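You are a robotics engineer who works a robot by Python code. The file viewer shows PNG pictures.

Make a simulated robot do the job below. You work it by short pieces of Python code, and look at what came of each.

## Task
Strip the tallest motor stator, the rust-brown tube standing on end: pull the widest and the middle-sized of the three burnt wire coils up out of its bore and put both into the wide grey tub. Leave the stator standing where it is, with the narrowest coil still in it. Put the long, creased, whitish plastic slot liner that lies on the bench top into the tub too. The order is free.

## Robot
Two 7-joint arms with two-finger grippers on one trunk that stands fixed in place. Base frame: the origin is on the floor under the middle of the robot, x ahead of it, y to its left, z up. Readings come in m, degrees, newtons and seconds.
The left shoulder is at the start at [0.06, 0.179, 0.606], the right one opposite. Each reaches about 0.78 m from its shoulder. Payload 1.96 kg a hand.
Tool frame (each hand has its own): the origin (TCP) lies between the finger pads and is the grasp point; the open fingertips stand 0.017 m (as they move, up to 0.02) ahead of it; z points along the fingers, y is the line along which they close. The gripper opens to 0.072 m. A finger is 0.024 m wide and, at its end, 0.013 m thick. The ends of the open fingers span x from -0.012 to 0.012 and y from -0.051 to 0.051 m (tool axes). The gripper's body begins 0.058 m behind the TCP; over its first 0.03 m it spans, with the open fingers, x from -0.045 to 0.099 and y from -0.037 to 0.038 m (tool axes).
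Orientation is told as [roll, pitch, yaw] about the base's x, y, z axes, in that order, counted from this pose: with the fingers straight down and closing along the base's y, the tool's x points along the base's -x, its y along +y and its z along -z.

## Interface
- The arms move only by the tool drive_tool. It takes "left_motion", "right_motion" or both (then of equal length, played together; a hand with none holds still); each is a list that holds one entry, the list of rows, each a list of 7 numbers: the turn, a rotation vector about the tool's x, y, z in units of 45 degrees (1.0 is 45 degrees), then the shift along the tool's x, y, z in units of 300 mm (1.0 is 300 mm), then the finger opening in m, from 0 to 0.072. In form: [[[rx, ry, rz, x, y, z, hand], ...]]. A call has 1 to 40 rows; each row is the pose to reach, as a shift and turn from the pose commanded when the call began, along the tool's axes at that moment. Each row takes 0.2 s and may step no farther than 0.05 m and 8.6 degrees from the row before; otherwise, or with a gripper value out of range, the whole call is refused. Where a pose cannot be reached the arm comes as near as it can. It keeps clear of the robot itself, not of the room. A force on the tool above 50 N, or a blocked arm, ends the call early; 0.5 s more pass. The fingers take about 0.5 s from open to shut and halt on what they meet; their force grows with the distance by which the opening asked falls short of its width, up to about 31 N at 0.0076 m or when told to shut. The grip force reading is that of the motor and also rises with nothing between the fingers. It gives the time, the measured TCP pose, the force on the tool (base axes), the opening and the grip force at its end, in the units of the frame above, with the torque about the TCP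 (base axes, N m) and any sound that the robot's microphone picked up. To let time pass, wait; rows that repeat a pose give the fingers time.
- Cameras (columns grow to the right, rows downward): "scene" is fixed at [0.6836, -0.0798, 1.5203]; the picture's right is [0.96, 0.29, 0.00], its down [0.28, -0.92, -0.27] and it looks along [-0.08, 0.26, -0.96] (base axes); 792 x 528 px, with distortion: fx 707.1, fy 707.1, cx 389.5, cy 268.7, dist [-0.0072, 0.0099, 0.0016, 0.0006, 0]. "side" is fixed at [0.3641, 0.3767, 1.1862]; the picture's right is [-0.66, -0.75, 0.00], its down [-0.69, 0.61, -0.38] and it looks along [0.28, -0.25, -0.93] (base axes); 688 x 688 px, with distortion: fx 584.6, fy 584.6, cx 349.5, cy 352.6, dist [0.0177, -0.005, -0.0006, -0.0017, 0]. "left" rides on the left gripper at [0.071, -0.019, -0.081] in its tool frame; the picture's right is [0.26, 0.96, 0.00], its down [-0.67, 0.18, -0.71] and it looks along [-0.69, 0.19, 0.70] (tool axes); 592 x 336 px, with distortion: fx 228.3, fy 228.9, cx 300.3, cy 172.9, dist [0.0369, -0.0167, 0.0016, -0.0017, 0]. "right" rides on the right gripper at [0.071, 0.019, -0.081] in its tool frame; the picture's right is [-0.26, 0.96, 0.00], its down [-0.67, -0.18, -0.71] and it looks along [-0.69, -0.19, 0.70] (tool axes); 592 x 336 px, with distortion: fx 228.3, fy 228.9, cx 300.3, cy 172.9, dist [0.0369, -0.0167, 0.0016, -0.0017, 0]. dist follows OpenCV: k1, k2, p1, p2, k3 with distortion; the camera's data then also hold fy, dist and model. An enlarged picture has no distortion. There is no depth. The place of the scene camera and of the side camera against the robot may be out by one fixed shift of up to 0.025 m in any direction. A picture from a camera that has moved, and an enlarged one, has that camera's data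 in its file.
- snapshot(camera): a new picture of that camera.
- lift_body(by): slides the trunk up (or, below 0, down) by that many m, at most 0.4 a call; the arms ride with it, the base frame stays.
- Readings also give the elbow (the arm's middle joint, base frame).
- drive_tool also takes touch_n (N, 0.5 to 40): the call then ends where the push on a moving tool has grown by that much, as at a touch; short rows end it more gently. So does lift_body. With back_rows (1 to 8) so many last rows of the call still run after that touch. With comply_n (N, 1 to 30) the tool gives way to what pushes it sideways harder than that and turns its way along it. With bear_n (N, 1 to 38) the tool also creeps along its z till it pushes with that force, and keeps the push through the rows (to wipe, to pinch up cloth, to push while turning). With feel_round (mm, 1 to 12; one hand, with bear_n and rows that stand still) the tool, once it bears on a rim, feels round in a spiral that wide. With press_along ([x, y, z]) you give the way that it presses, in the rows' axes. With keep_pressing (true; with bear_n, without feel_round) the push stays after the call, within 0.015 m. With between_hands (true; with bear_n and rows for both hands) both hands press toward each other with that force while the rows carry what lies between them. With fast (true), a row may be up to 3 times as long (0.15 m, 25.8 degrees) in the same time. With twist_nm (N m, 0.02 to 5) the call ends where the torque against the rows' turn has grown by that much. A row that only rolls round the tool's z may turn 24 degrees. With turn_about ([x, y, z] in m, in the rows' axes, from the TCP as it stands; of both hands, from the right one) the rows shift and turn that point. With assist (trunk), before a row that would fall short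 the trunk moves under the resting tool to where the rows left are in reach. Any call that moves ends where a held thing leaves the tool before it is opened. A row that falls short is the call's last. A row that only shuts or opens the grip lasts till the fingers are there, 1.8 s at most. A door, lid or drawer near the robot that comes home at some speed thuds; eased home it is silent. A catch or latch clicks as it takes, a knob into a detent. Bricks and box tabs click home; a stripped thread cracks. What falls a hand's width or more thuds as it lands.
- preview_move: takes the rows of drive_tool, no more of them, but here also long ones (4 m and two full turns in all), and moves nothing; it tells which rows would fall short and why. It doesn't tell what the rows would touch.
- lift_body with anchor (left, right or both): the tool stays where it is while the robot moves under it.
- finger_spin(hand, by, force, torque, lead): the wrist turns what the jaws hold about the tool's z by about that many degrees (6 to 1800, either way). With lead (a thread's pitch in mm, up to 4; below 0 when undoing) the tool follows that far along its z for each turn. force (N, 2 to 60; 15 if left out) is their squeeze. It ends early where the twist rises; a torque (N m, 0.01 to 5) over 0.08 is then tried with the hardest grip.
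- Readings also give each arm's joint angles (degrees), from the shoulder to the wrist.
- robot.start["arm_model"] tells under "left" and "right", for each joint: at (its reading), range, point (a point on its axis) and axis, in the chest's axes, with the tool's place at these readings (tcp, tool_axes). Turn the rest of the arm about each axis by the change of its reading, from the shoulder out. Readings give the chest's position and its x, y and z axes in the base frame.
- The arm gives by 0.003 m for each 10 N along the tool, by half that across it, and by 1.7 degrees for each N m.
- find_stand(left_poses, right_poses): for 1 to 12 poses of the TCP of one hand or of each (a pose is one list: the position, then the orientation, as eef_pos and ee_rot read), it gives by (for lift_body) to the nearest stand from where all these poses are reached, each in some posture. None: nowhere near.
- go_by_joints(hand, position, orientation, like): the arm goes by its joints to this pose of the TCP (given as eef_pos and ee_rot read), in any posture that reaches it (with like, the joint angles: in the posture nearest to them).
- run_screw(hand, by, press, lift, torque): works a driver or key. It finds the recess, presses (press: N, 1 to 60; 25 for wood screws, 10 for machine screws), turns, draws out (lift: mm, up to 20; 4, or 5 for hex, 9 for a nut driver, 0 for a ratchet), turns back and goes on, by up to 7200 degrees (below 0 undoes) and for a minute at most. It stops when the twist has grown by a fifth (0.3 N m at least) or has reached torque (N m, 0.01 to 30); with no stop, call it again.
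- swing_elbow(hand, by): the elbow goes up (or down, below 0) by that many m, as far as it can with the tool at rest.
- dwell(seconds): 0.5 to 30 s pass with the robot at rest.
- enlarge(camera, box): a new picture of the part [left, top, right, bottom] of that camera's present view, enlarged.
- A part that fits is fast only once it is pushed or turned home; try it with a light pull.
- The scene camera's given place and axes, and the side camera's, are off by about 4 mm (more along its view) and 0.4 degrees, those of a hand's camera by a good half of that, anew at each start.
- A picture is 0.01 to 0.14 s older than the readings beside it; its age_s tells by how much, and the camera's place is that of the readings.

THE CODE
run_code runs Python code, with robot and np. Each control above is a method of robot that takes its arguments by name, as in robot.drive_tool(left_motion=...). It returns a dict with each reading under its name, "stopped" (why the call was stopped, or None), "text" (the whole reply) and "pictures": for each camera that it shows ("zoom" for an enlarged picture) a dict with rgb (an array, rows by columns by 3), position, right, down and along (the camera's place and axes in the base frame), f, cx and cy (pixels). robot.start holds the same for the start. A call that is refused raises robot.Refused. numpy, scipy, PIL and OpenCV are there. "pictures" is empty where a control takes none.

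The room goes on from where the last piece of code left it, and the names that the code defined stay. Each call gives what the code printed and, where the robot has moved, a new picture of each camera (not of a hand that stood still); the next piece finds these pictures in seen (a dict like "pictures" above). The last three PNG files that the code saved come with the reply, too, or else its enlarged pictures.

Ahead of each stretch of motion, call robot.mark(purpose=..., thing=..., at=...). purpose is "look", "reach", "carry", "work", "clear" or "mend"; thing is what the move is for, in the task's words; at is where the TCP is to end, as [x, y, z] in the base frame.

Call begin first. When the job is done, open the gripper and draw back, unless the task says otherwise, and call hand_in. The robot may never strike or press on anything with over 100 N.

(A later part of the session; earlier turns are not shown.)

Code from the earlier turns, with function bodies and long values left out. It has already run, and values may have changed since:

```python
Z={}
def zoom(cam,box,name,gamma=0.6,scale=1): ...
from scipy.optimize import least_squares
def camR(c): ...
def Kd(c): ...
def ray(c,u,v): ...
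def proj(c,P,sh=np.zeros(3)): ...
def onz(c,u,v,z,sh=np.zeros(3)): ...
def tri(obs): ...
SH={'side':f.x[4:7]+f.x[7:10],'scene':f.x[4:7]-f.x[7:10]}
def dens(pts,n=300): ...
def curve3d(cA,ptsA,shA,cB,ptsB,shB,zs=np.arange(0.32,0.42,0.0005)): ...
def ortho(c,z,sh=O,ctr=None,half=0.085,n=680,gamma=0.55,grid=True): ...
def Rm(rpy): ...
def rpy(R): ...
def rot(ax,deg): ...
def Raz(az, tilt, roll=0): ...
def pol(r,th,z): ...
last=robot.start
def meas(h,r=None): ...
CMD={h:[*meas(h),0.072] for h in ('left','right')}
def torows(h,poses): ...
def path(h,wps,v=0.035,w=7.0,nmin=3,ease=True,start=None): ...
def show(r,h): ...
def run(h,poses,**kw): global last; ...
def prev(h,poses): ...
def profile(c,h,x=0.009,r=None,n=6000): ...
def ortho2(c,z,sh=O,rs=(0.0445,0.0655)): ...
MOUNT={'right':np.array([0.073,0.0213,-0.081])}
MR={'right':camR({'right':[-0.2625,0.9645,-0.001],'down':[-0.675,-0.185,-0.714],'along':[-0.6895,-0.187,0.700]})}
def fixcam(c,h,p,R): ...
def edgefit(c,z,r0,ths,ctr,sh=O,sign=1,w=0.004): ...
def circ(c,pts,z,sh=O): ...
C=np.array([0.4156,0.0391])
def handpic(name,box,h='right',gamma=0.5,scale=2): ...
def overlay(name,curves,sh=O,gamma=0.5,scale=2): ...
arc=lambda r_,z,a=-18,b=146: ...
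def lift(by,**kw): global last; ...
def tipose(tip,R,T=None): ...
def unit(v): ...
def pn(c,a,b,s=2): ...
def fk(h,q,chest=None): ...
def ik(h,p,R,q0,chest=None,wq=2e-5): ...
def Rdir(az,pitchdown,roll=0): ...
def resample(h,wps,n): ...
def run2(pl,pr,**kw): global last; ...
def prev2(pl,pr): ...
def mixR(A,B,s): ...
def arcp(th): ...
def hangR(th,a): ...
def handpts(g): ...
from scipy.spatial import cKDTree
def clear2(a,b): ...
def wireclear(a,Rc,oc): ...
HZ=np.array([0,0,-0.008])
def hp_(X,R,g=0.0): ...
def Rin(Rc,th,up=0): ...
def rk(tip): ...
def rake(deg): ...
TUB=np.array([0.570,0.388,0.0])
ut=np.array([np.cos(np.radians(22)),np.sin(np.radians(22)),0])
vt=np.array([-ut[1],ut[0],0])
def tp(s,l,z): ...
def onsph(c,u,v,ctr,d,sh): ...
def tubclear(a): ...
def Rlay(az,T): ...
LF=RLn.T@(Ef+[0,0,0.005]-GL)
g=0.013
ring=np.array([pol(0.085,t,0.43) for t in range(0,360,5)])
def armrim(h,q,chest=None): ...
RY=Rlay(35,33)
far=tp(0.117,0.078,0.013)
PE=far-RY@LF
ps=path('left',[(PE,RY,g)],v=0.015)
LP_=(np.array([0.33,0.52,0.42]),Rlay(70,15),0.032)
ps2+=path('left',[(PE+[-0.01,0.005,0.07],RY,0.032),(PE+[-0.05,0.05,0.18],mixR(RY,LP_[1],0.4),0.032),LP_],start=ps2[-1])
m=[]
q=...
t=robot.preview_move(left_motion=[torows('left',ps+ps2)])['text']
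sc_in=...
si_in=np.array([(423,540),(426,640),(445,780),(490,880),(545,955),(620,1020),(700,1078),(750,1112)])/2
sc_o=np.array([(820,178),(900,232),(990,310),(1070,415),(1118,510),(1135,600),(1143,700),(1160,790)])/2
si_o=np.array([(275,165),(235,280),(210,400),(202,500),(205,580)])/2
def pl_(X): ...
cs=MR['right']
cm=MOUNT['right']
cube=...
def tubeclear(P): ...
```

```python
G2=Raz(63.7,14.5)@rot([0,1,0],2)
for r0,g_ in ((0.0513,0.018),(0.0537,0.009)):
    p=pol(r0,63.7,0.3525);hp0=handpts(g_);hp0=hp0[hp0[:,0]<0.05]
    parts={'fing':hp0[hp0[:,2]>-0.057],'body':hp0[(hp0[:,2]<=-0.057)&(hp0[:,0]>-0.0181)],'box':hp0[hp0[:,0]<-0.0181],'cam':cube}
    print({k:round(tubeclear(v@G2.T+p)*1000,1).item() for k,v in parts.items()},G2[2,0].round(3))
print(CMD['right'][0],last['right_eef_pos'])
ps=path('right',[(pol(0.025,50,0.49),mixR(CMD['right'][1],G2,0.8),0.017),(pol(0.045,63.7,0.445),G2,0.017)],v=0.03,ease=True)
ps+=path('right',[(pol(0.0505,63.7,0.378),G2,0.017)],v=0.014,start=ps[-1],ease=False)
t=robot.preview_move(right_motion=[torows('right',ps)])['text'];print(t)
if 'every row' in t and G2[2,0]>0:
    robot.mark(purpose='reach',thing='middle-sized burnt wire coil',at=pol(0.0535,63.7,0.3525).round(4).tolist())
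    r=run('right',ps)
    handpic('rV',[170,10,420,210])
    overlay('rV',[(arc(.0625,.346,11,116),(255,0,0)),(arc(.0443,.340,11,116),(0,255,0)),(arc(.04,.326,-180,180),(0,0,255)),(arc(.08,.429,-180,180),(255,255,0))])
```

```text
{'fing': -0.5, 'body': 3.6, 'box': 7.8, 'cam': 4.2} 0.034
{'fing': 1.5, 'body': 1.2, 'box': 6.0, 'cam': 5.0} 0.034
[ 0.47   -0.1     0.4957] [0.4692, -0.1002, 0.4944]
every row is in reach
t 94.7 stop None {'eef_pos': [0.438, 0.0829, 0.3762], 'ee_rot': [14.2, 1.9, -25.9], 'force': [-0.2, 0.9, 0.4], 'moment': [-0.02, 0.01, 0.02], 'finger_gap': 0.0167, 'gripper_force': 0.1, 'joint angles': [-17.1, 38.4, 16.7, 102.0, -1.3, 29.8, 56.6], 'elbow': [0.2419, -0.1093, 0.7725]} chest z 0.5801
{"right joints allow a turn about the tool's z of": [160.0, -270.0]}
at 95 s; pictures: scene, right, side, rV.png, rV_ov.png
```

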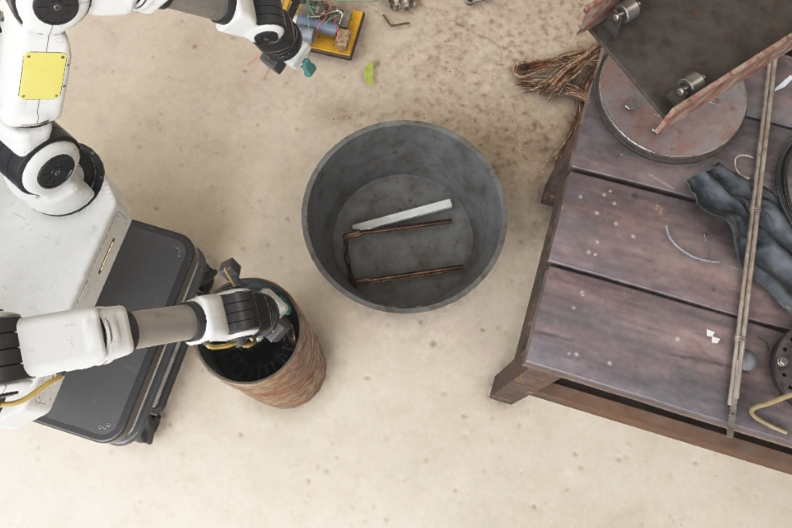

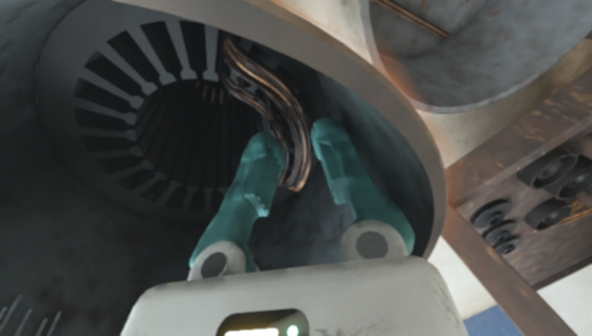

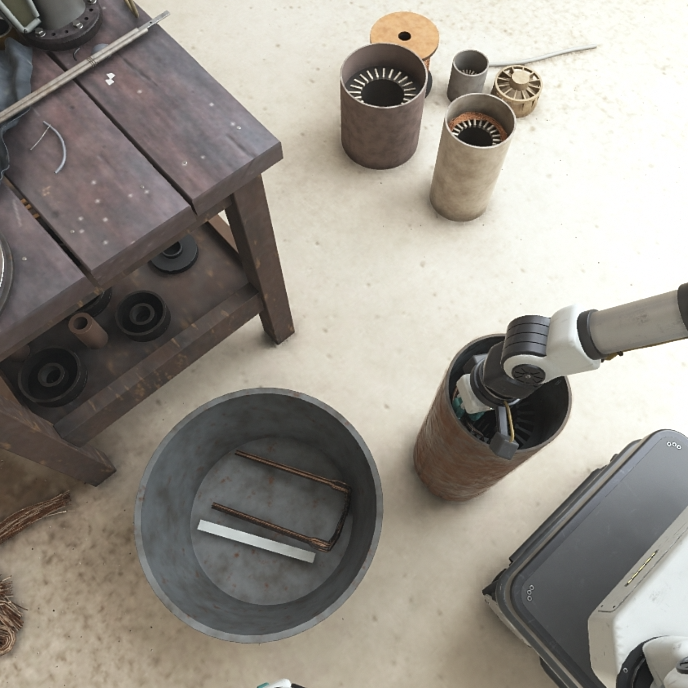

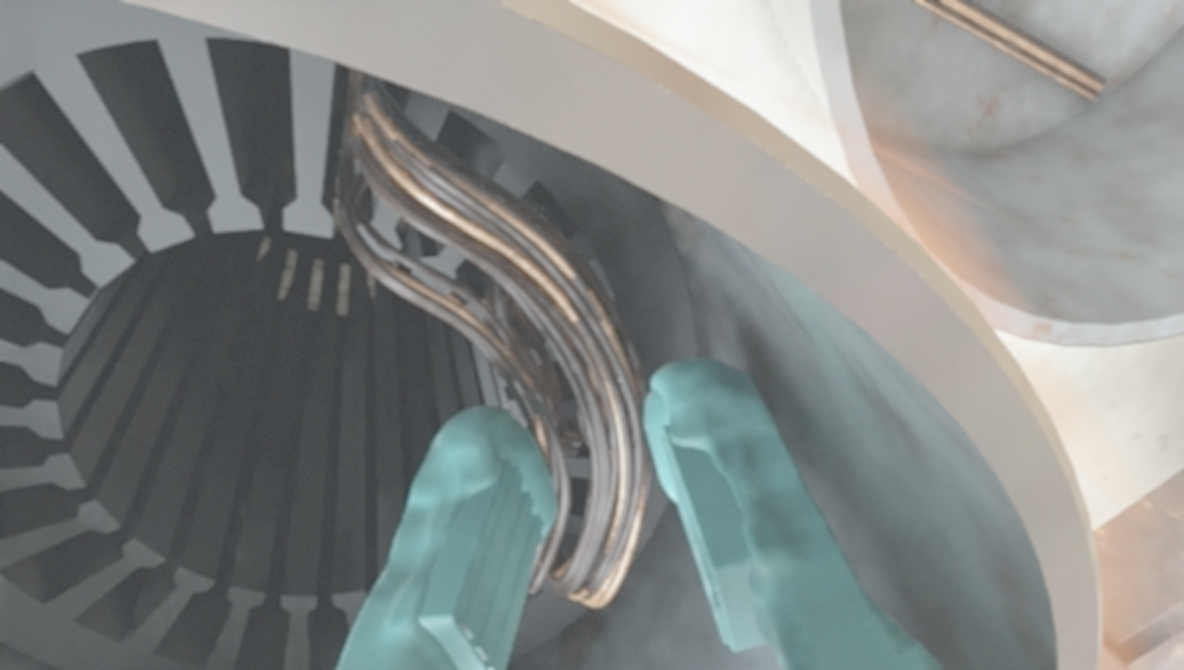

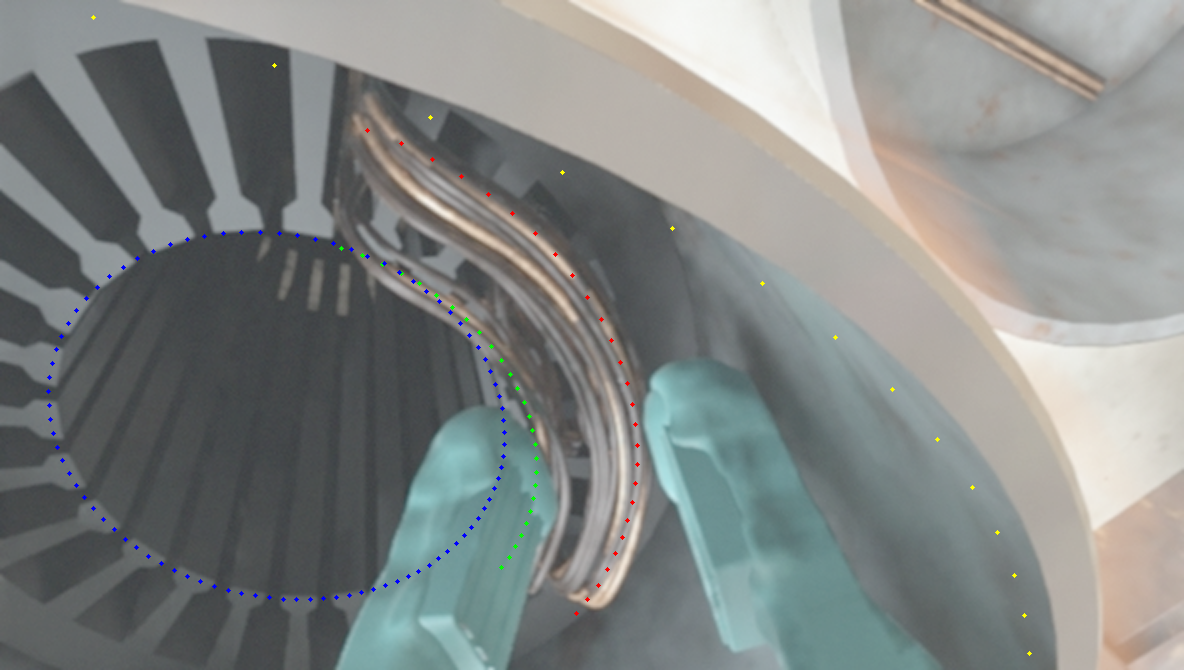

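```python
def offs(c,borep,rimp):
    def f(d):
        o=[]
        for pts,z,rr in ((borep,.326,.0398),(rimp,.429,.080)):
            P=np.array([onz(c,u/2-.25,v/2-.25,z,d) for u,v in pts]);o+=list(np.hypot(*(P[:,:2]-C).T)-rr)
        return np.array(o)
    s=least_squares(f,np.zeros(3));u=np.array([np.cos(1.112),np.sin(1.112),0]);v=np.array([-u[1],u[0],0])
    return 'true hand = assumed + radial %.4f tang %.4f z %.4f (res %.4f)'%(s.x@u,s.x@v,s.x[2],s.fun.std())
print(offs(Z['rV'],[(308,235),(235,232),(170,244),(118,274),(80,316),(62,367),(60,420),(78,469),(108,516),(150,553),(198,580),(250,596),(300,598),(345,594)],[(125,0),(300,52),(480,118),(660,200),(800,295),(920,402),(1005,515),(1050,630)]))
print(offs(Z['rB'],[(138,265),(104,305),(88,355),(86,405),(102,456),(130,498),(166,535),(208,561),(256,574),(304,576),(350,573)],[(5,52),(200,90),(400,152),(600,240),(750,328),(860,435),(920,535),(944,640)]))
print(CMD['right'][0],meas('right')[0])
```

```text
true hand = assumed + radial -0.0012 tang 0.0001 z -0.0006 (res 0.0004)
true hand = assumed + radial -0.0003 tang -0.0003 z -0.0006 (res 0.0006)
[0.4379751  0.08437256 0.378     ] [0.438  0.0829 0.3762]
at 95 s; pictures: none, as the robot has not moved
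```

```python
ps=[(pol(r_,63.7,z),G2,0.017) for r_,z in ((0.0525,0.375),(0.053,0.371),(0.053,0.367),(0.053,0.363),(0.053,0.3595),(0.053,0.3565),(0.053,0.354))]
r=run('right',ps,touch_n=5)
handpic('rV',[170,60,420,260]);
```

```text
t 96.6 stop None {'eef_pos': [0.4374, 0.0855, 0.353], 'ee_rot': [14.3, 1.9, -25.9], 'force': [0.2, 0.2, -0.2], 'moment': [0.03, 0.02, -0.02], 'finger_gap': 0.0167, 'gripper_force': 0.2, 'joint angles': [-18.1, 42.2, 15.8, 101.0, -1.8, 27.0, 56.7], 'elbow': [0.2551, -0.1076, 0.7583]} chest z 0.5801
{"right joints allow a turn about the tool's z of": [160.0, -270.0]}
at 97 s; pictures: scene, right, side, rV.png
```

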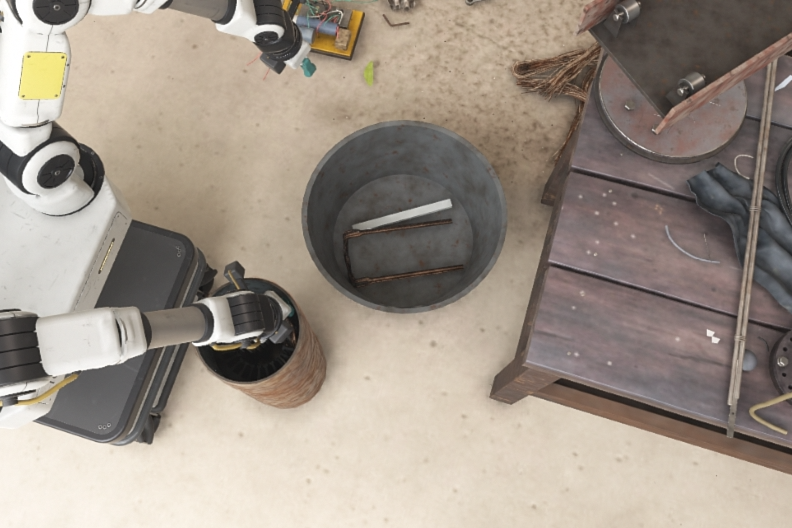

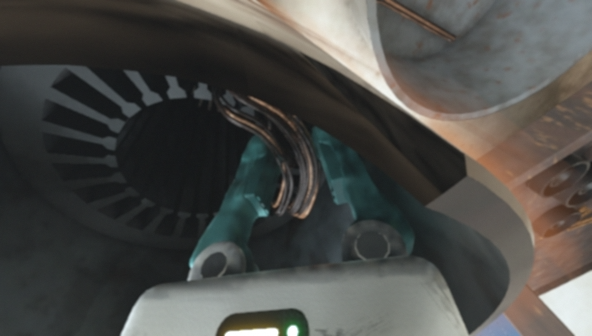

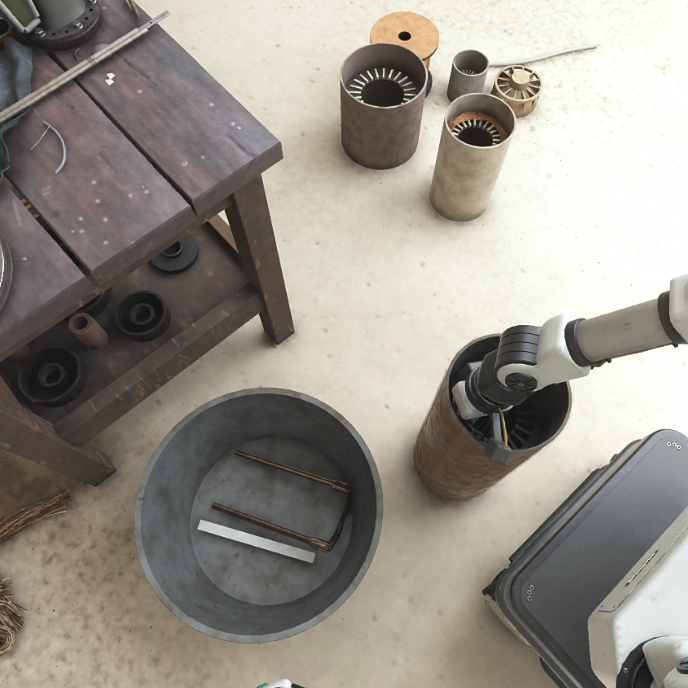

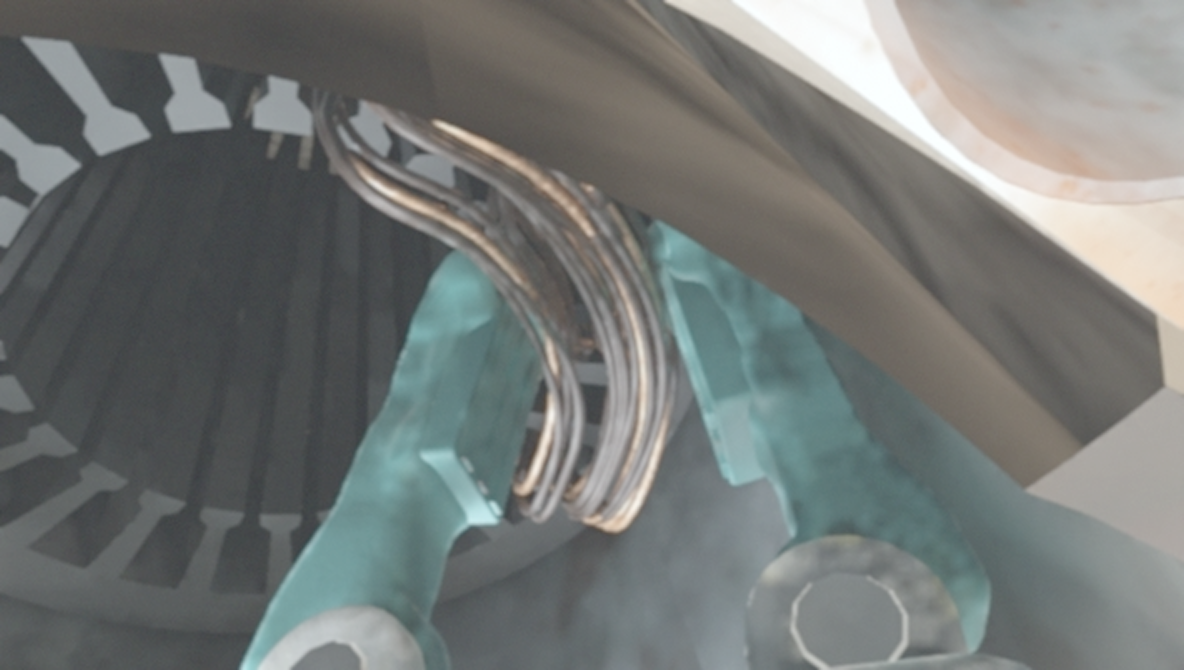

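```python
r=run('right',[(pol(0.0545,63.7,0.354),G2,0.0),(pol(0.055,63.7,0.354),G2,0.0),(pol(0.055,63.7,0.354),G2,0.0)])
handpic('rV',[170,60,420,260]);
```

```text
t 97.3 stop None {'eef_pos': [0.4369, 0.0861, 0.3509], 'ee_rot': [13.8, 2.0, -25.9], 'force': [-2.9, -6.2, -1.7], 'moment': [-0.41, 0.19, 0.06], 'finger_gap': 0.0105, 'gripper_force': 30.3, 'joint angles': [-18.6, 42.4, 15.5, 100.6, -2.0, 27.7, 57.0], 'elbow': [0.2517, -0.1049, 0.7573]} chest z 0.58
{"right joints allow a turn about the tool's z of": [160.0, -270.0]}
at 97 s; pictures: scene, right, side, rV.png
```

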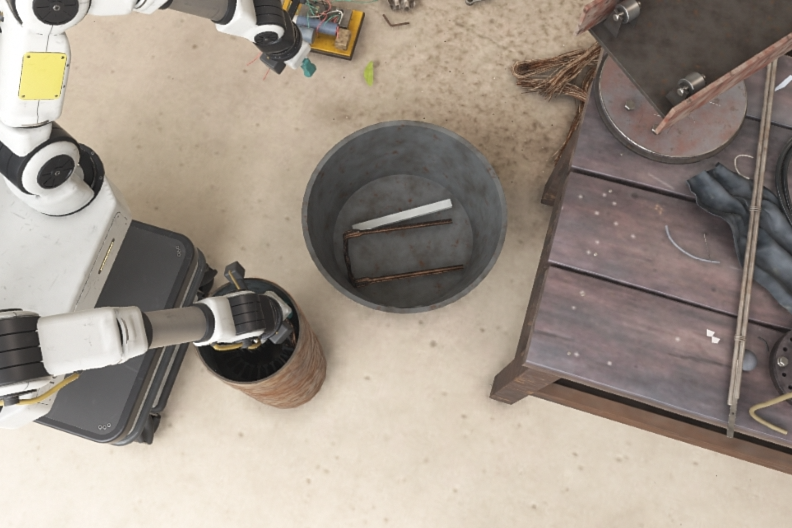

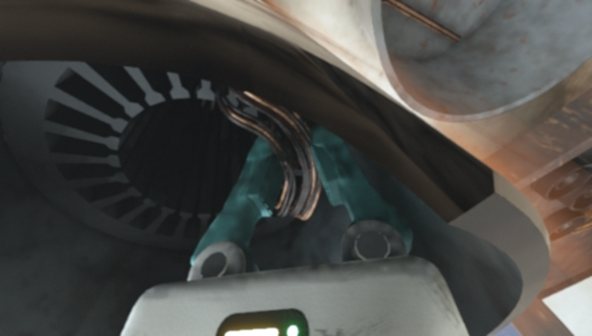

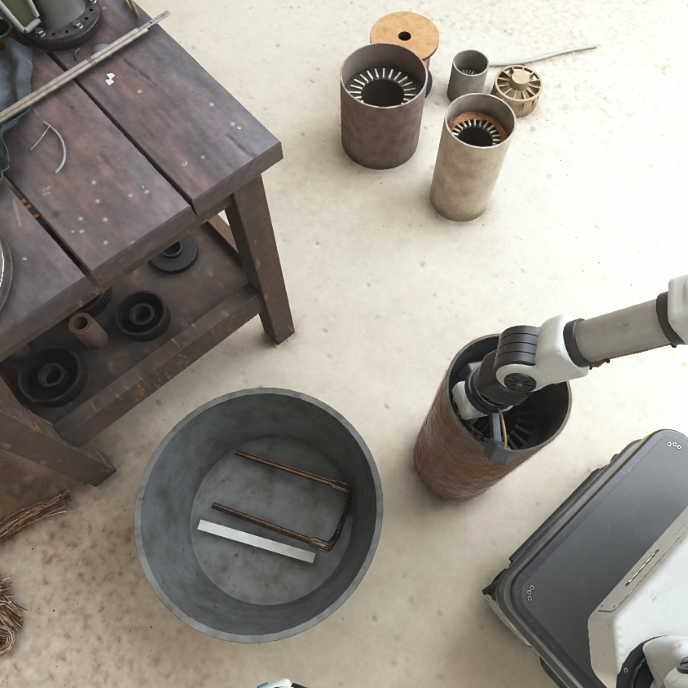

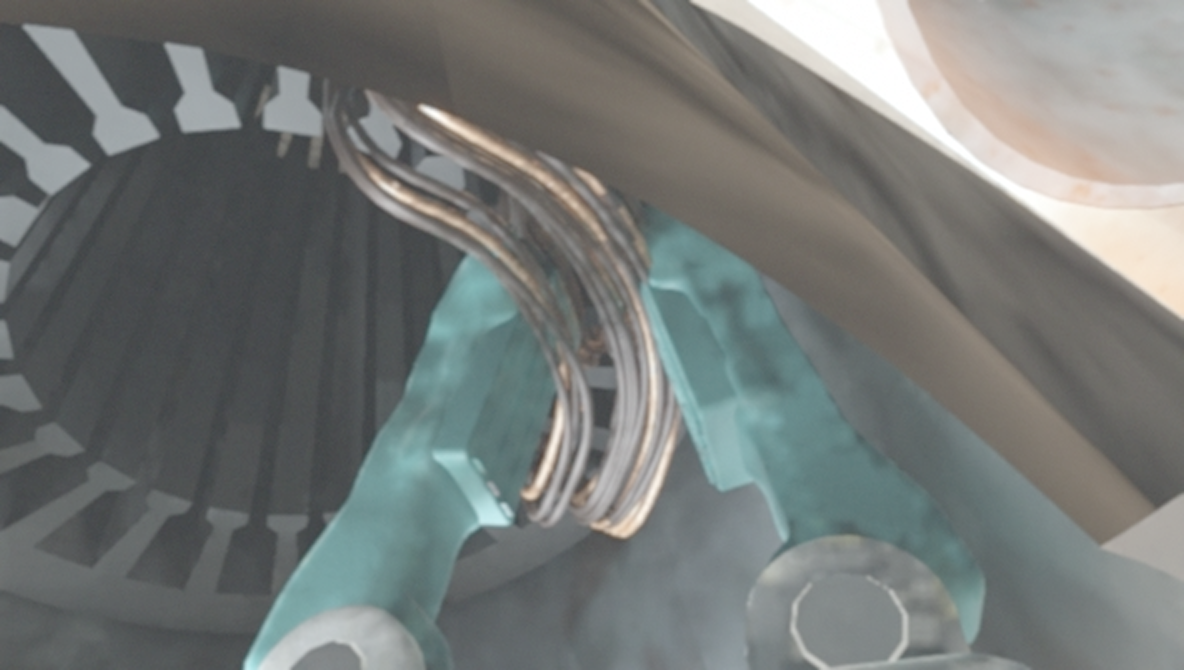

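```python
robot.mark(purpose='work',thing='middle-sized burnt wire coil, pulled up out of the bore',at=pol(0.0545,63.7,0.70).round(4).tolist())
r=run('right',[(pol(0.0545,63.7,z),G2,0.0) for z in (0.356,0.358,0.3605,0.3635,0.367,0.372,0.377,0.382,0.387,0.392,0.397)],touch_n=28)
handpic('rV',[170,0,420,200]);
```

```text
t 99.9 stop None {'eef_pos': [0.4382, 0.0872, 0.396], 'ee_rot': [14.4, 1.8, -26.0], 'force': [0.3, 0.7, -1.4], 'moment': [0.01, 0.02, 0.02], 'finger_gap': 0.0028, 'gripper_force': 27.8, 'joint angles': [-17.7, 36.3, 16.7, 101.2, -0.6, 32.6, 57.0], 'elbow': [0.2372, -0.1131, 0.7774]} chest z 0.5801
{"right joints allow a turn about the tool's z of": [160.0, -270.0], 'heard': 'pop'}
at 100 s; pictures: scene, right, side, rV.png
```

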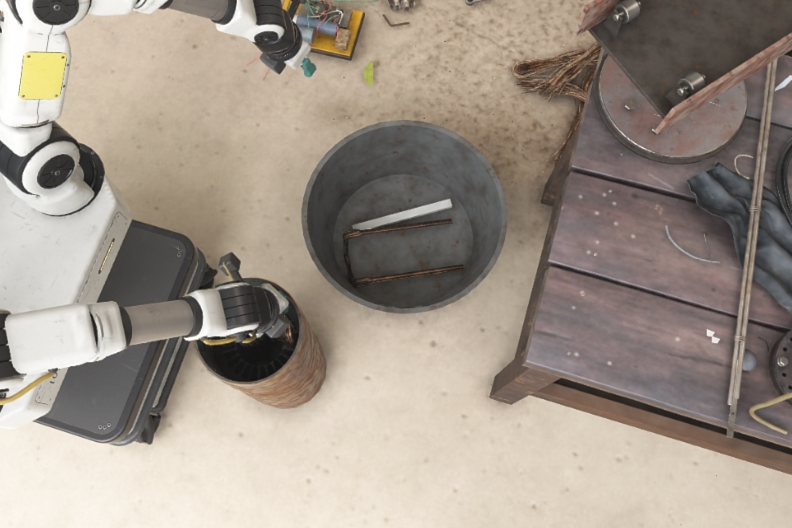

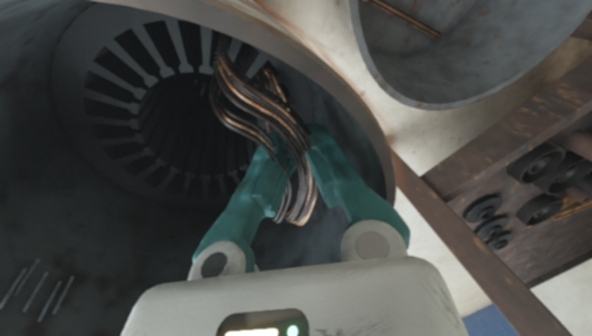

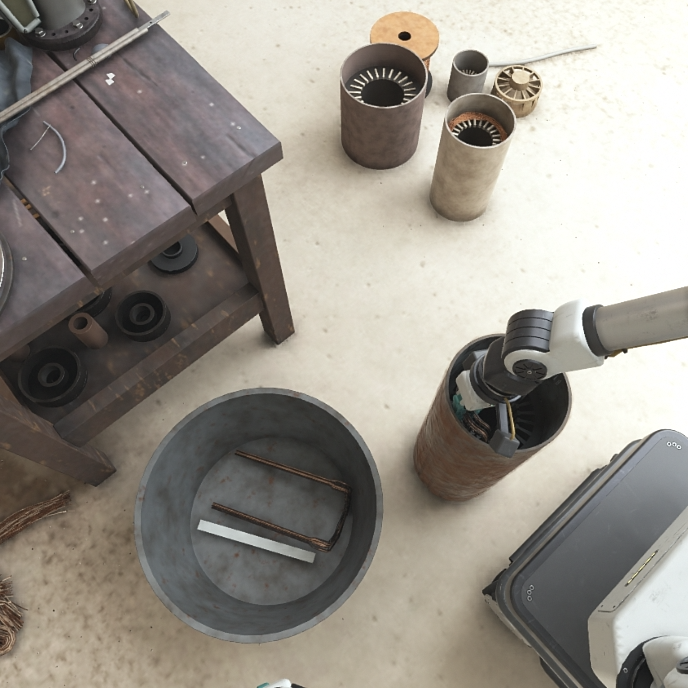

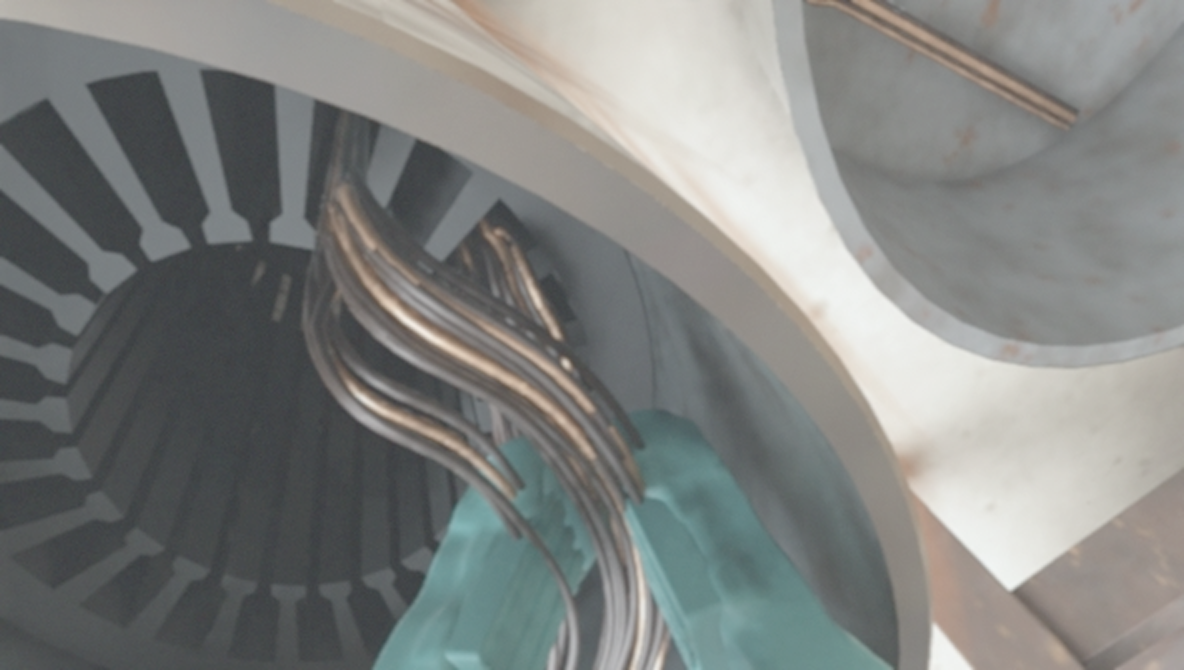

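```python
def sl(X): return (round(float((X-TUB)@ut),3),round(float((X-TUB)@vt),3),round(float(X[2]),3))
cT=Z['scT']
for n,(u,v,z) in {'A tip':(770,415,.008),'A cor':(370,468,.04),'B tip':(812,588,.008),'B cor':(400,650,.04),'liner far':(766,348,.013),'liner near':(400,445,.013)}.items(): print(n,sl(onz(cT,u/1.5,v/1.5,z,SH['scene'])))
print(sl(tri([(cT,400/1.5,650/1.5,SH['scene']),(seen['side'],349,489,SH['side'])])[0]))
h0=CMD['right'][0]+G2@np.array([0,0,-0.002]);print(pl_(h0))
def hq(X,R,zz): return (np.array(X,float)-R@np.array([0,0,zz]),R,0.0)
wp=[hq(pol(0.054,63.7,0.44),Raz(63.7,18),-0.003),hq(pol(0.054,63.7,0.56),Raz(63.7,36),-0.007),hq(pol(0.032,63.7,0.64),Raz(61,42),-0.008),hq(pol(0.034,63.7,0.70),Raz(58,46),-0.008)]
ps=path('right',wp,v=0.022,w=4)
print(len(ps),robot.preview_move(right_motion=[torows('right',ps)])['text'])
q=np.array(last['right_joint angles'])
for i,a in enumerate(ps):
    q,e=ik('right',a[0],a[1],q);P=handpts(0.003);P=np.vstack([P[P[:,0]<0.05],cube])
    print(pl_(a[0]+a[1]@[0,0,-0.005]),q.round(0),round(tubeclear(P@a[1].T+a[0]),4))
for X,R in ((tp(-0.04,-0.045,0.247),Raz(30,58)),(tp(-0.155,-0.06,0.20),Raz(30,45)),(tp(-0.105,-0.05,0.14),Raz(30,33))):
    a=hp_(X,R);qq,e=ik('right',a[0],a[1],q,chest=0.46);print(qq.round(0),round(e,4),'rim',armrim('right',qq,0.46).round(3),'tub',tubclear(a))
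```

```text
A tip (0.115, 0.031, 0.008)
A cor (-0.126, 0.008, 0.04)
B tip (0.128, -0.079, 0.008)
B cor (-0.117, -0.104, 0.04)
liner far (0.117, 0.072, 0.013)
liner near (-0.108, 0.03, 0.013)
(-0.115, -0.107, 0.053)
r 0.0540 th 63.6 z 0.3989
16 every row is in reach
r 0.0533 th 63.6 z 0.4099 [-17.  35.  17. 101.  -0.  33.  57.] 0.0034
r 0.0533 th 63.6 z 0.4260 [-17.  32.  18. 102.   0.  33.  57.] 0.0028
r 0.0534 th 63.7 z 0.4470 [-15.  29.  19. 104.   2.  33.  56.] 0.002
r 0.0537 th 63.7 z 0.4679 [-13.  26.  21. 105.   4.  32.  53.] 0.0205
r 0.0542 th 63.7 z 0.4888 [ -9.  23.  24. 107.   8.  31.  50.] 0.0396
r 0.0547 th 63.7 z 0.5097 [ -5.  20.  27. 108.  14.  31.  45.] 0.0573
r 0.0550 th 63.7 z 0.5305 [ -1.  17.  30. 109.  19.  31.  40.] 0.0755
r 0.0552 th 63.7 z 0.5514 [  2.  14.  32. 109.  24.  31.  36.] 0.0951
r 0.0534 th 63.7 z 0.5722 [  3.  11.  33. 109.  28.  33.  34.] 0.1156
r 0.0469 th 63.6 z 0.5921 [  5.   8.  33. 110.  32.  35.  32.] 0.1363
r 0.0393 th 63.6 z 0.6117 [  7.   4.  33. 111.  35.  37.  30.] 0.1569
r 0.0343 th 63.5 z 0.6320 [  7.   1.  32. 110.  37.  40.  30.] 0.1778
r 0.0340 th 63.6 z 0.6529 [  8.  -1.  32. 109.  38.  42.  32.] 0.1982
r 0.0344 th 63.6 z 0.6738 [  8.  -3.  31. 107.  39.  43.  33.] 0.2187
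r 0.0354 th 63.5 z 0.6899 [  8.  -4.  31. 105.  38.  44.  35.] 0.2344
r 0.0361 th 63.4 z 0.6979 [  8.  -4.  31. 104.  38.  45.  36.] 0.2422
[-40.  85.  31.  37.  74. -27.  -4.] 0.0001 rim 0.021 tub 0.101
[-41.  65.  19.  78.  70. -27.  23.] 0.0 rim 0.051 tub 0.019
[-58.  91. -24.  32.  11.  28. 116.] 0.0001 rim 0.086 tub 0.011
at 100 s; pictures: scene, side
```

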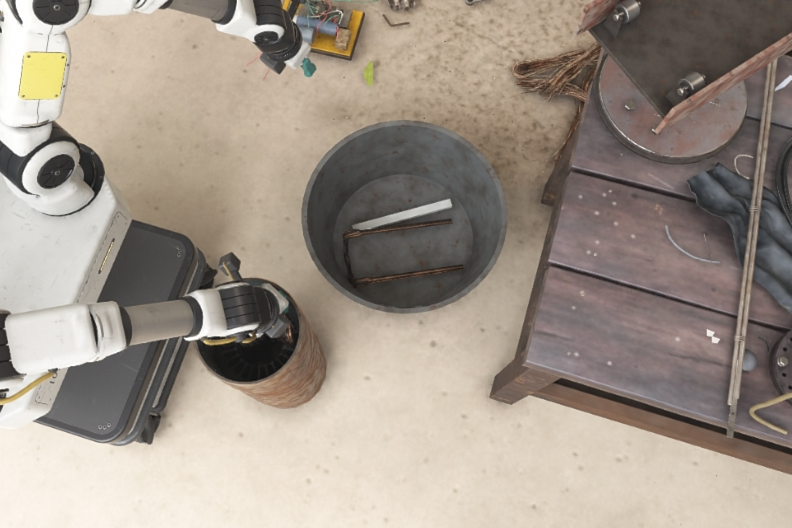

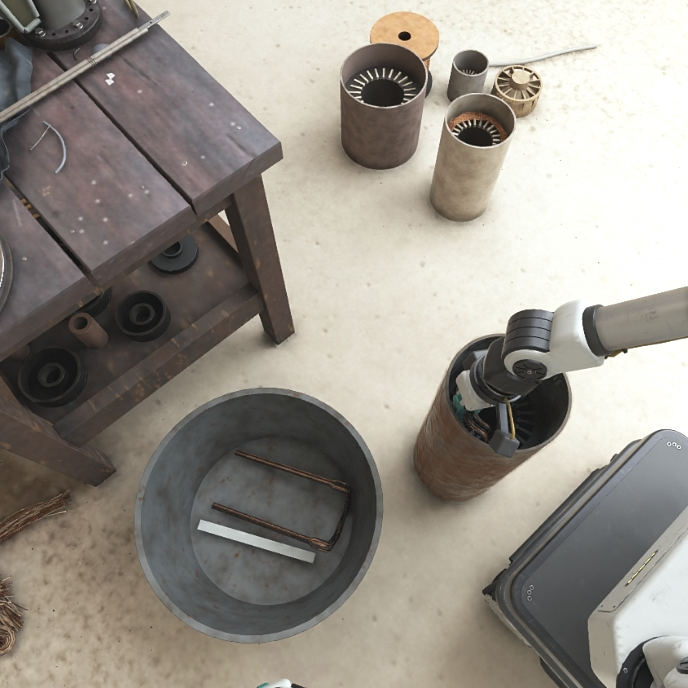

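```python
def track(h,ps,q,chest=None):
    out=[]
    for a in ps:
        q,e=ik(h,a[0],a[1],q,chest);out.append((armrim(h,q,chest),e))
    return q,np.array(out)
q0=np.array(last['right_joint angles'])
OVER=hp_(tp(-0.065,0.028,0.39),Raz(32,62))
low=lambda a,dz:(a[0]+[0,0,dz],a[1],a[2])
LAY=[hp_(tp(-0.062,0.028,0.247),Raz(32,62)),hp_(tp(-0.155,0.012,0.215),Raz(32,45)),hp_(tp(-0.125,0.017,0.135),Raz(32,30))]
def rest(q,name):
    print(name,'over',q.round(0),'rim after trunk',armrim('right',q,0.46).round(3))
    st=low(OVER,-0.12)
    for b in LAY:
        q,o=track('right',path('right',[b],start=st,v=0.015),q,0.46);st=b
        print('   ',q.round(0),'rim %.3f err %.4f tub %.3f'%(o[:,0].min(),o[:,1].max(),tubclear(b)))
# A: arm-only pull
psA=path('right',wp+[hp_(pol(0.15,70,0.69),Raz(50,52)),OVER],v=0.022,w=4)
q,o=track('right',psA,q0);print(len(psA),o[:,0].min());rest(q,'A')
# B: pull by trunk
for up in (0.30,):
    st=low(CMD['right'],up)
    psB=path('right',[hp_(pol(0.15,70,0.70),Raz(55,30)),low(OVER,up)],start=st,v=0.022,w=4)
    q,o=track('right',psB,q0,0.58+up);rest(q,'B')
q,e=ik('right',OVER[0],OVER[1],np.array([-62,80,-15,40,60,-25,30.]));rest(q,'elbow up')
```

```text
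39 0.16125904073983527
A over [-68.  89. -40.  29. -17.  17. 157.] rim after trunk 0.13
    [-62.  97. -39.  14. -17.  22. 156.] rim 0.117 err 0.0017 tub 0.077
    [-76.  72. -27.  64. -17.  11. 149.] rim 0.126 err 0.0000 tub 0.038
    [-58. 100.  -7.  14. -11.  39. 126.] rim 0.114 err 0.0136 tub 0.003
B over [-72.  94. -64.  29.  26.  17. 138.] rim after trunk 0.142
    [-65. 100. -70.  14.  23.  22. 147.] rim 0.124 err 0.0017 tub 0.077
    [-82.  76. -39.  64.  23.  12. 119.] rim 0.137 err 0.0000 tub 0.038
    [-62. 101. -36.  14.  23.  39. 121.] rim 0.125 err 0.0136 tub 0.003
elbow up over [-54.  85.  14.  29.  91. -27.  -3.] rim after trunk 0.089
    [-55.  96.  19.  14.  96. -27. -14.] rim 0.089 err 0.0017 tub 0.077
    [-52.  70.  15.  64.  92. -28.   5.] rim 0.090 err 0.0000 tub 0.038
    [-52. 101.  43.  14. 113. -42. -48.] rim 0.074 err 0.0136 tub 0.003
at 100 s; pictures: none, as the robot has not moved
```

```python
wp=[hq(pol(0.054,63.7,0.45),Raz(63.7,18),-0.003),hq(pol(0.054,63.7,0.56),Raz(63.7,35),-0.007),hq(pol(0.033,63.7,0.64),Raz(61,42),-0.008),hq(pol(0.036,63.7,0.705),Raz(58,47),-0.008)]
psP=path('right',wp,v=0.022,w=4)
psC=path('right',[hp_(pol(0.15,70,0.70),Raz(50,52)),OVER],v=0.028,w=5,start=psP[-1])
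t=robot.preview_move(right_motion=[torows('right',psP+psC)])['text'];print(t,len(psP),len(psC))
print(min(clear2(a,CMD['left']) for a in psC[-8:]))
if 'every row' in t:
    r=run('right',psP)
```

```text
every row is in reach 16 21
0.05237159077123943
t 103.5 stop None {'eef_pos': [0.4348, 0.0757, 0.6993], 'ee_rot': [46.8, 0.2, -31.8], 'force': [-0.3, 0.4, -1.9], 'moment': [0.02, 0.01, 0.0], 'finger_gap': 0.0, 'gripper_force': 26.2, 'joint angles': [7.3, -4.5, 30.1, 104.4, 39.5, 45.1, 35.5], 'elbow': [0.0703, -0.161, 0.8469]} chest z 0.5801
{"right joints allow a turn about the tool's z of": [140.0, -210.0]}
at 104 s; pictures: scene, right, side
```

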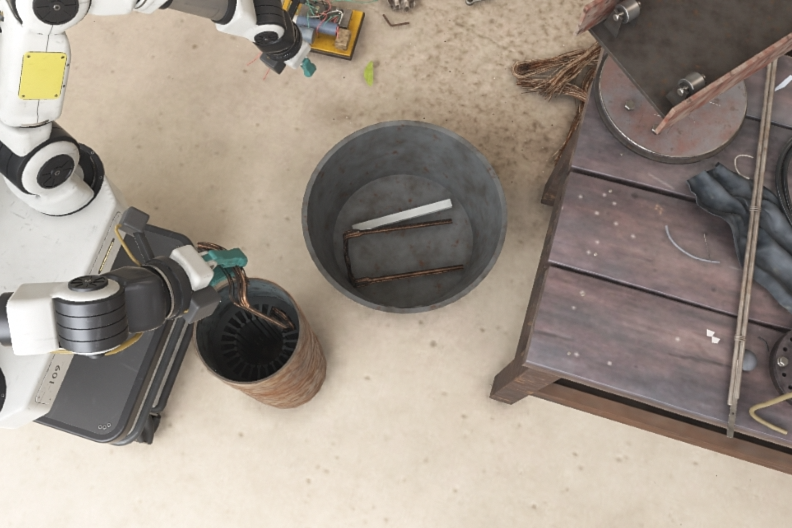

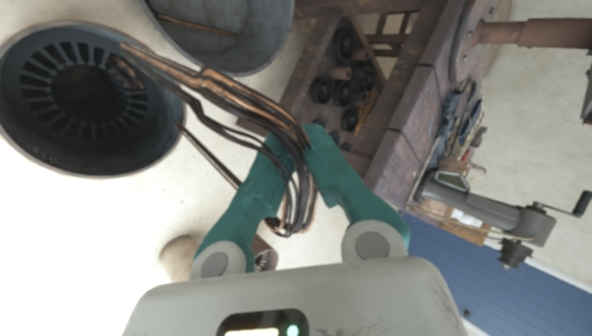

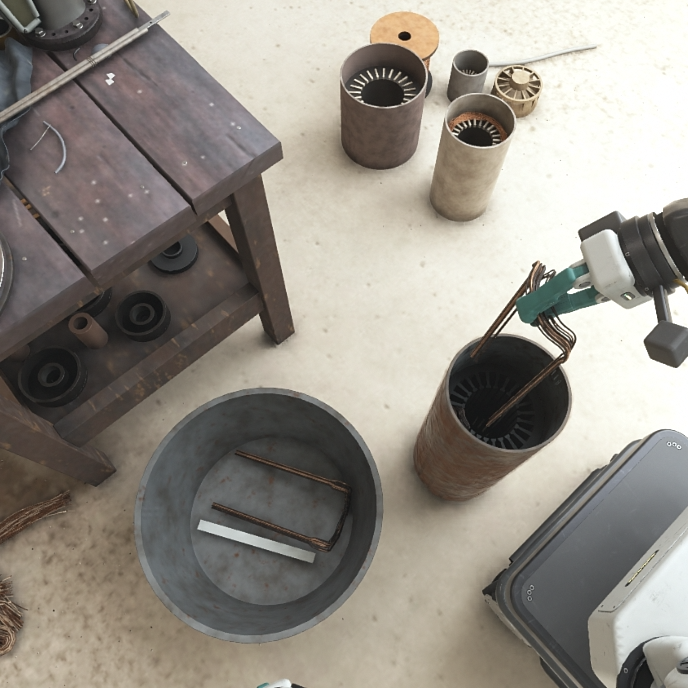

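```python
mA,e1=tri([(seen['side'],473,356,SH['side']),(seen['right'],181,126)]);mB,e2=tri([(seen['side'],487,425,SH['side']),(seen['right'],122,46)])
print(mA,e1,mB,e2,np.linalg.norm(mA-mB),(mA+mB)/2-(CMD['right'][0]+CMD['right'][1]@HZ))
print([clear2(b,low(CMD['left'],-0.12)).round(3) for b in LAY])
if min(mA[2],mB[2])>0.445:
    robot.mark(purpose='carry',thing='middle-sized burnt wire coil, into the wide grey tub',at=tp(-0.125,0.017,0.14).round(4).tolist())
    r=run('right',psC)
    print(armrim('right',r['right_joint angles']),armrim('right',r['right_joint angles'],0.46))
    zoom('scene',[250,90,515,320],'scT2',gamma=0.7,scale=1.5)
    zoom('side',[130,385,430,685],'siT2',gamma=0.7,scale=1.5)
```

```text
[0.47760999 0.05289032 0.46303253] [0.0004, 0.0004] [0.4009367  0.10449684 0.45487887] [0.0001, 0.0001] 0.09278204656556513 [ 0.00772279  0.00732006 -0.2460443 ]
[np.float64(0.06), np.float64(0.068), np.float64(0.087)]
t 108.2 stop None {'eef_pos': [0.5055, 0.3925, 0.3847], 'ee_rot': [61.9, -0.2, -57.8], 'force': [-1.5, -0.7, -1.3], 'moment': [0.01, 0.03, -0.01], 'finger_gap': 0.0, 'gripper_force': 26.4, 'joint angles': [-68.3, 87.1, -37.6, 31.8, -23.0, 15.7, 160.8], 'elbow': [0.1808, 0.0656, 0.5666]} chest z 0.5818
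{"right joints allow a turn about the tool's z of": [40.0, -350.0]}
0.16411075651067278 0.1315412847647939
at 108 s; pictures: scene, right, side, scT2.png, siT2.png
```

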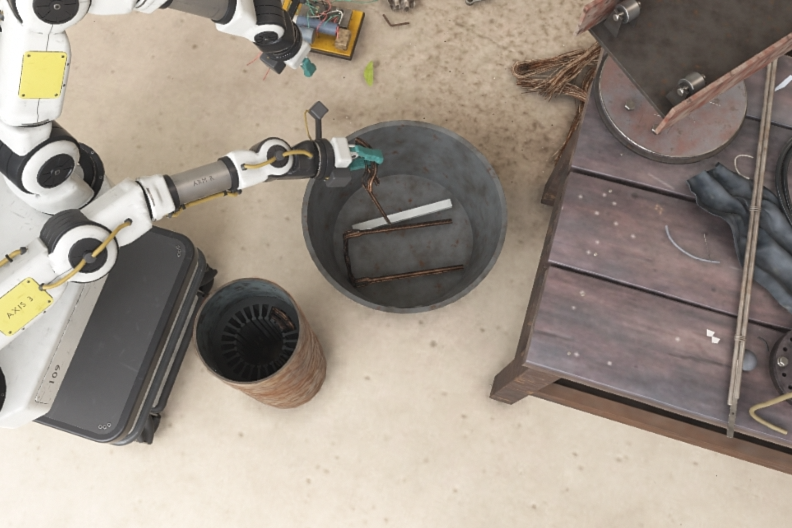

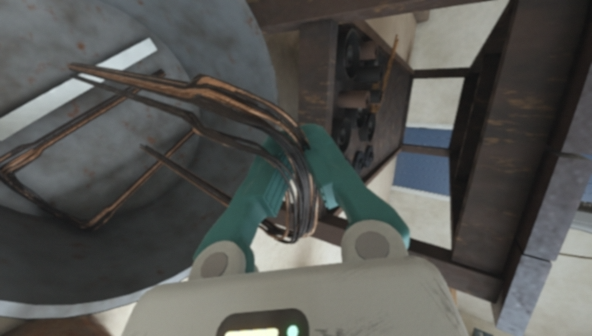

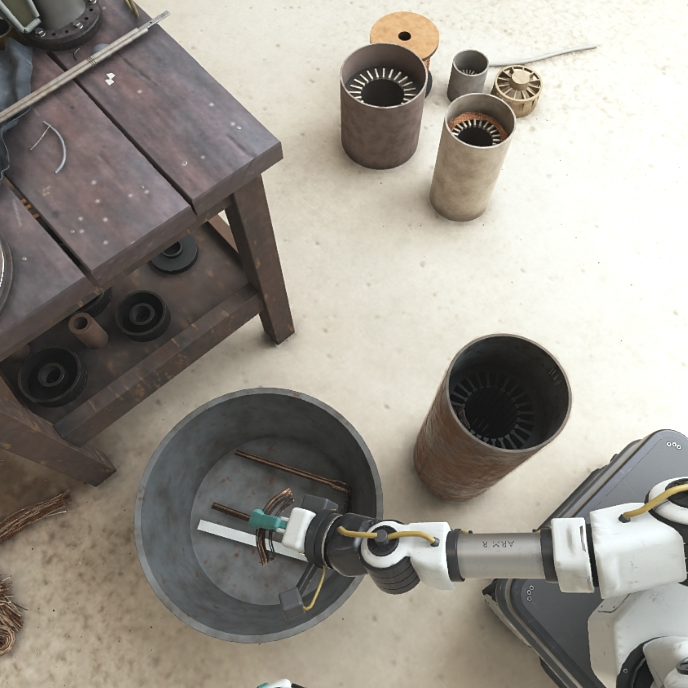

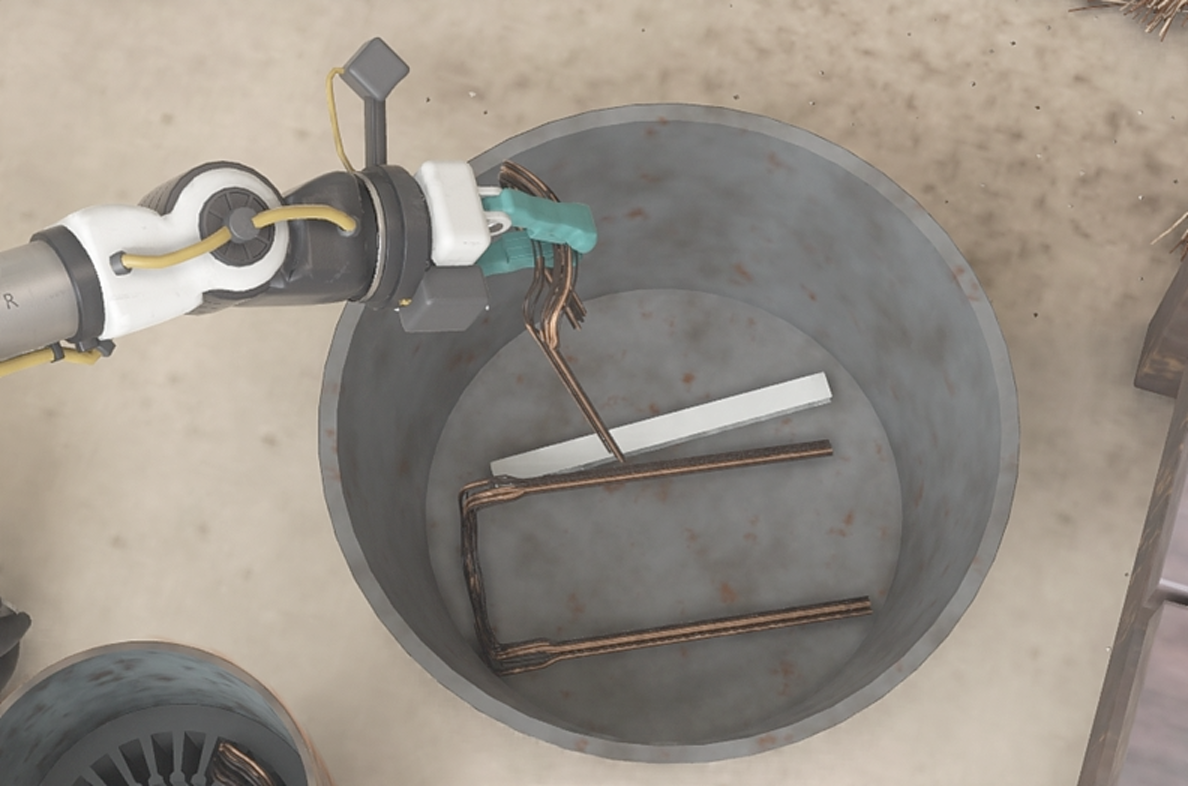

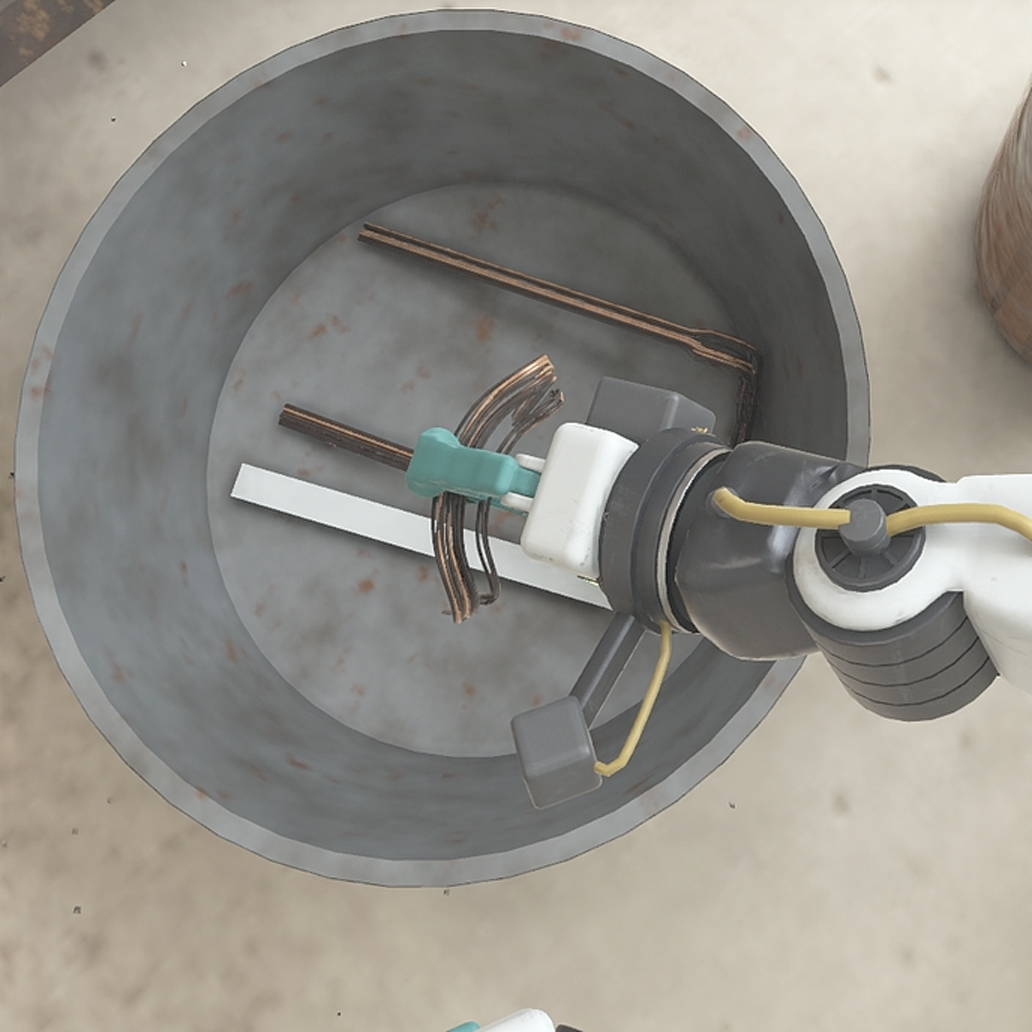

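```python
c_=seen['right']
mA,e1=tri([(Z['scT2'],621/1.5,459/1.5,SH['scene']),(c_,141,146)]);mB,e2=tri([(Z['scT2'],580/1.5,322/1.5,SH['scene']),(c_,70,70)])
print(sl(mA),e1,sl(mB),e2,np.linalg.norm(mA-mB),last['trunk travel left (down, up)'])
if sl(mB)[1]>0.058 and sl(mA)[1]<0.0 and min(mA[2],mB[2])>0.133:
    r=lift(-0.12)
    zoom('scene',[250,90,515,320],'scT2',gamma=0.7,scale=1.5)
```

```text
(-0.031, -0.013, 0.14) [0.0025, 0.0025] (-0.047, 0.075, 0.147) [0.0014, 0.0014] 0.08972678412507198 [-0.126, 0.864]
t 110.2 stop None {'eef_pos': [0.5049, 0.3923, 0.2643], 'ee_rot': [61.8, -0.1, -57.8], 'force': [0.2, 0.8, -1.8], 'moment': [-0.04, -0.01, -0.02], 'finger_gap': 0.0, 'gripper_force': 26.1, 'joint angles': [-69.0, 87.6, -40.3, 32.0, -18.1, 15.3, 158.5], 'elbow': [0.1787, 0.0659, 0.448]} chest z 0.4611
-0.12069999999999997 [0.50523432 0.39335485 0.26554423] [0.33   0.52   0.2993] [0.3303, 0.5203, 0.299]
at 110 s; pictures: scene, right, left, side, scT2.png
```

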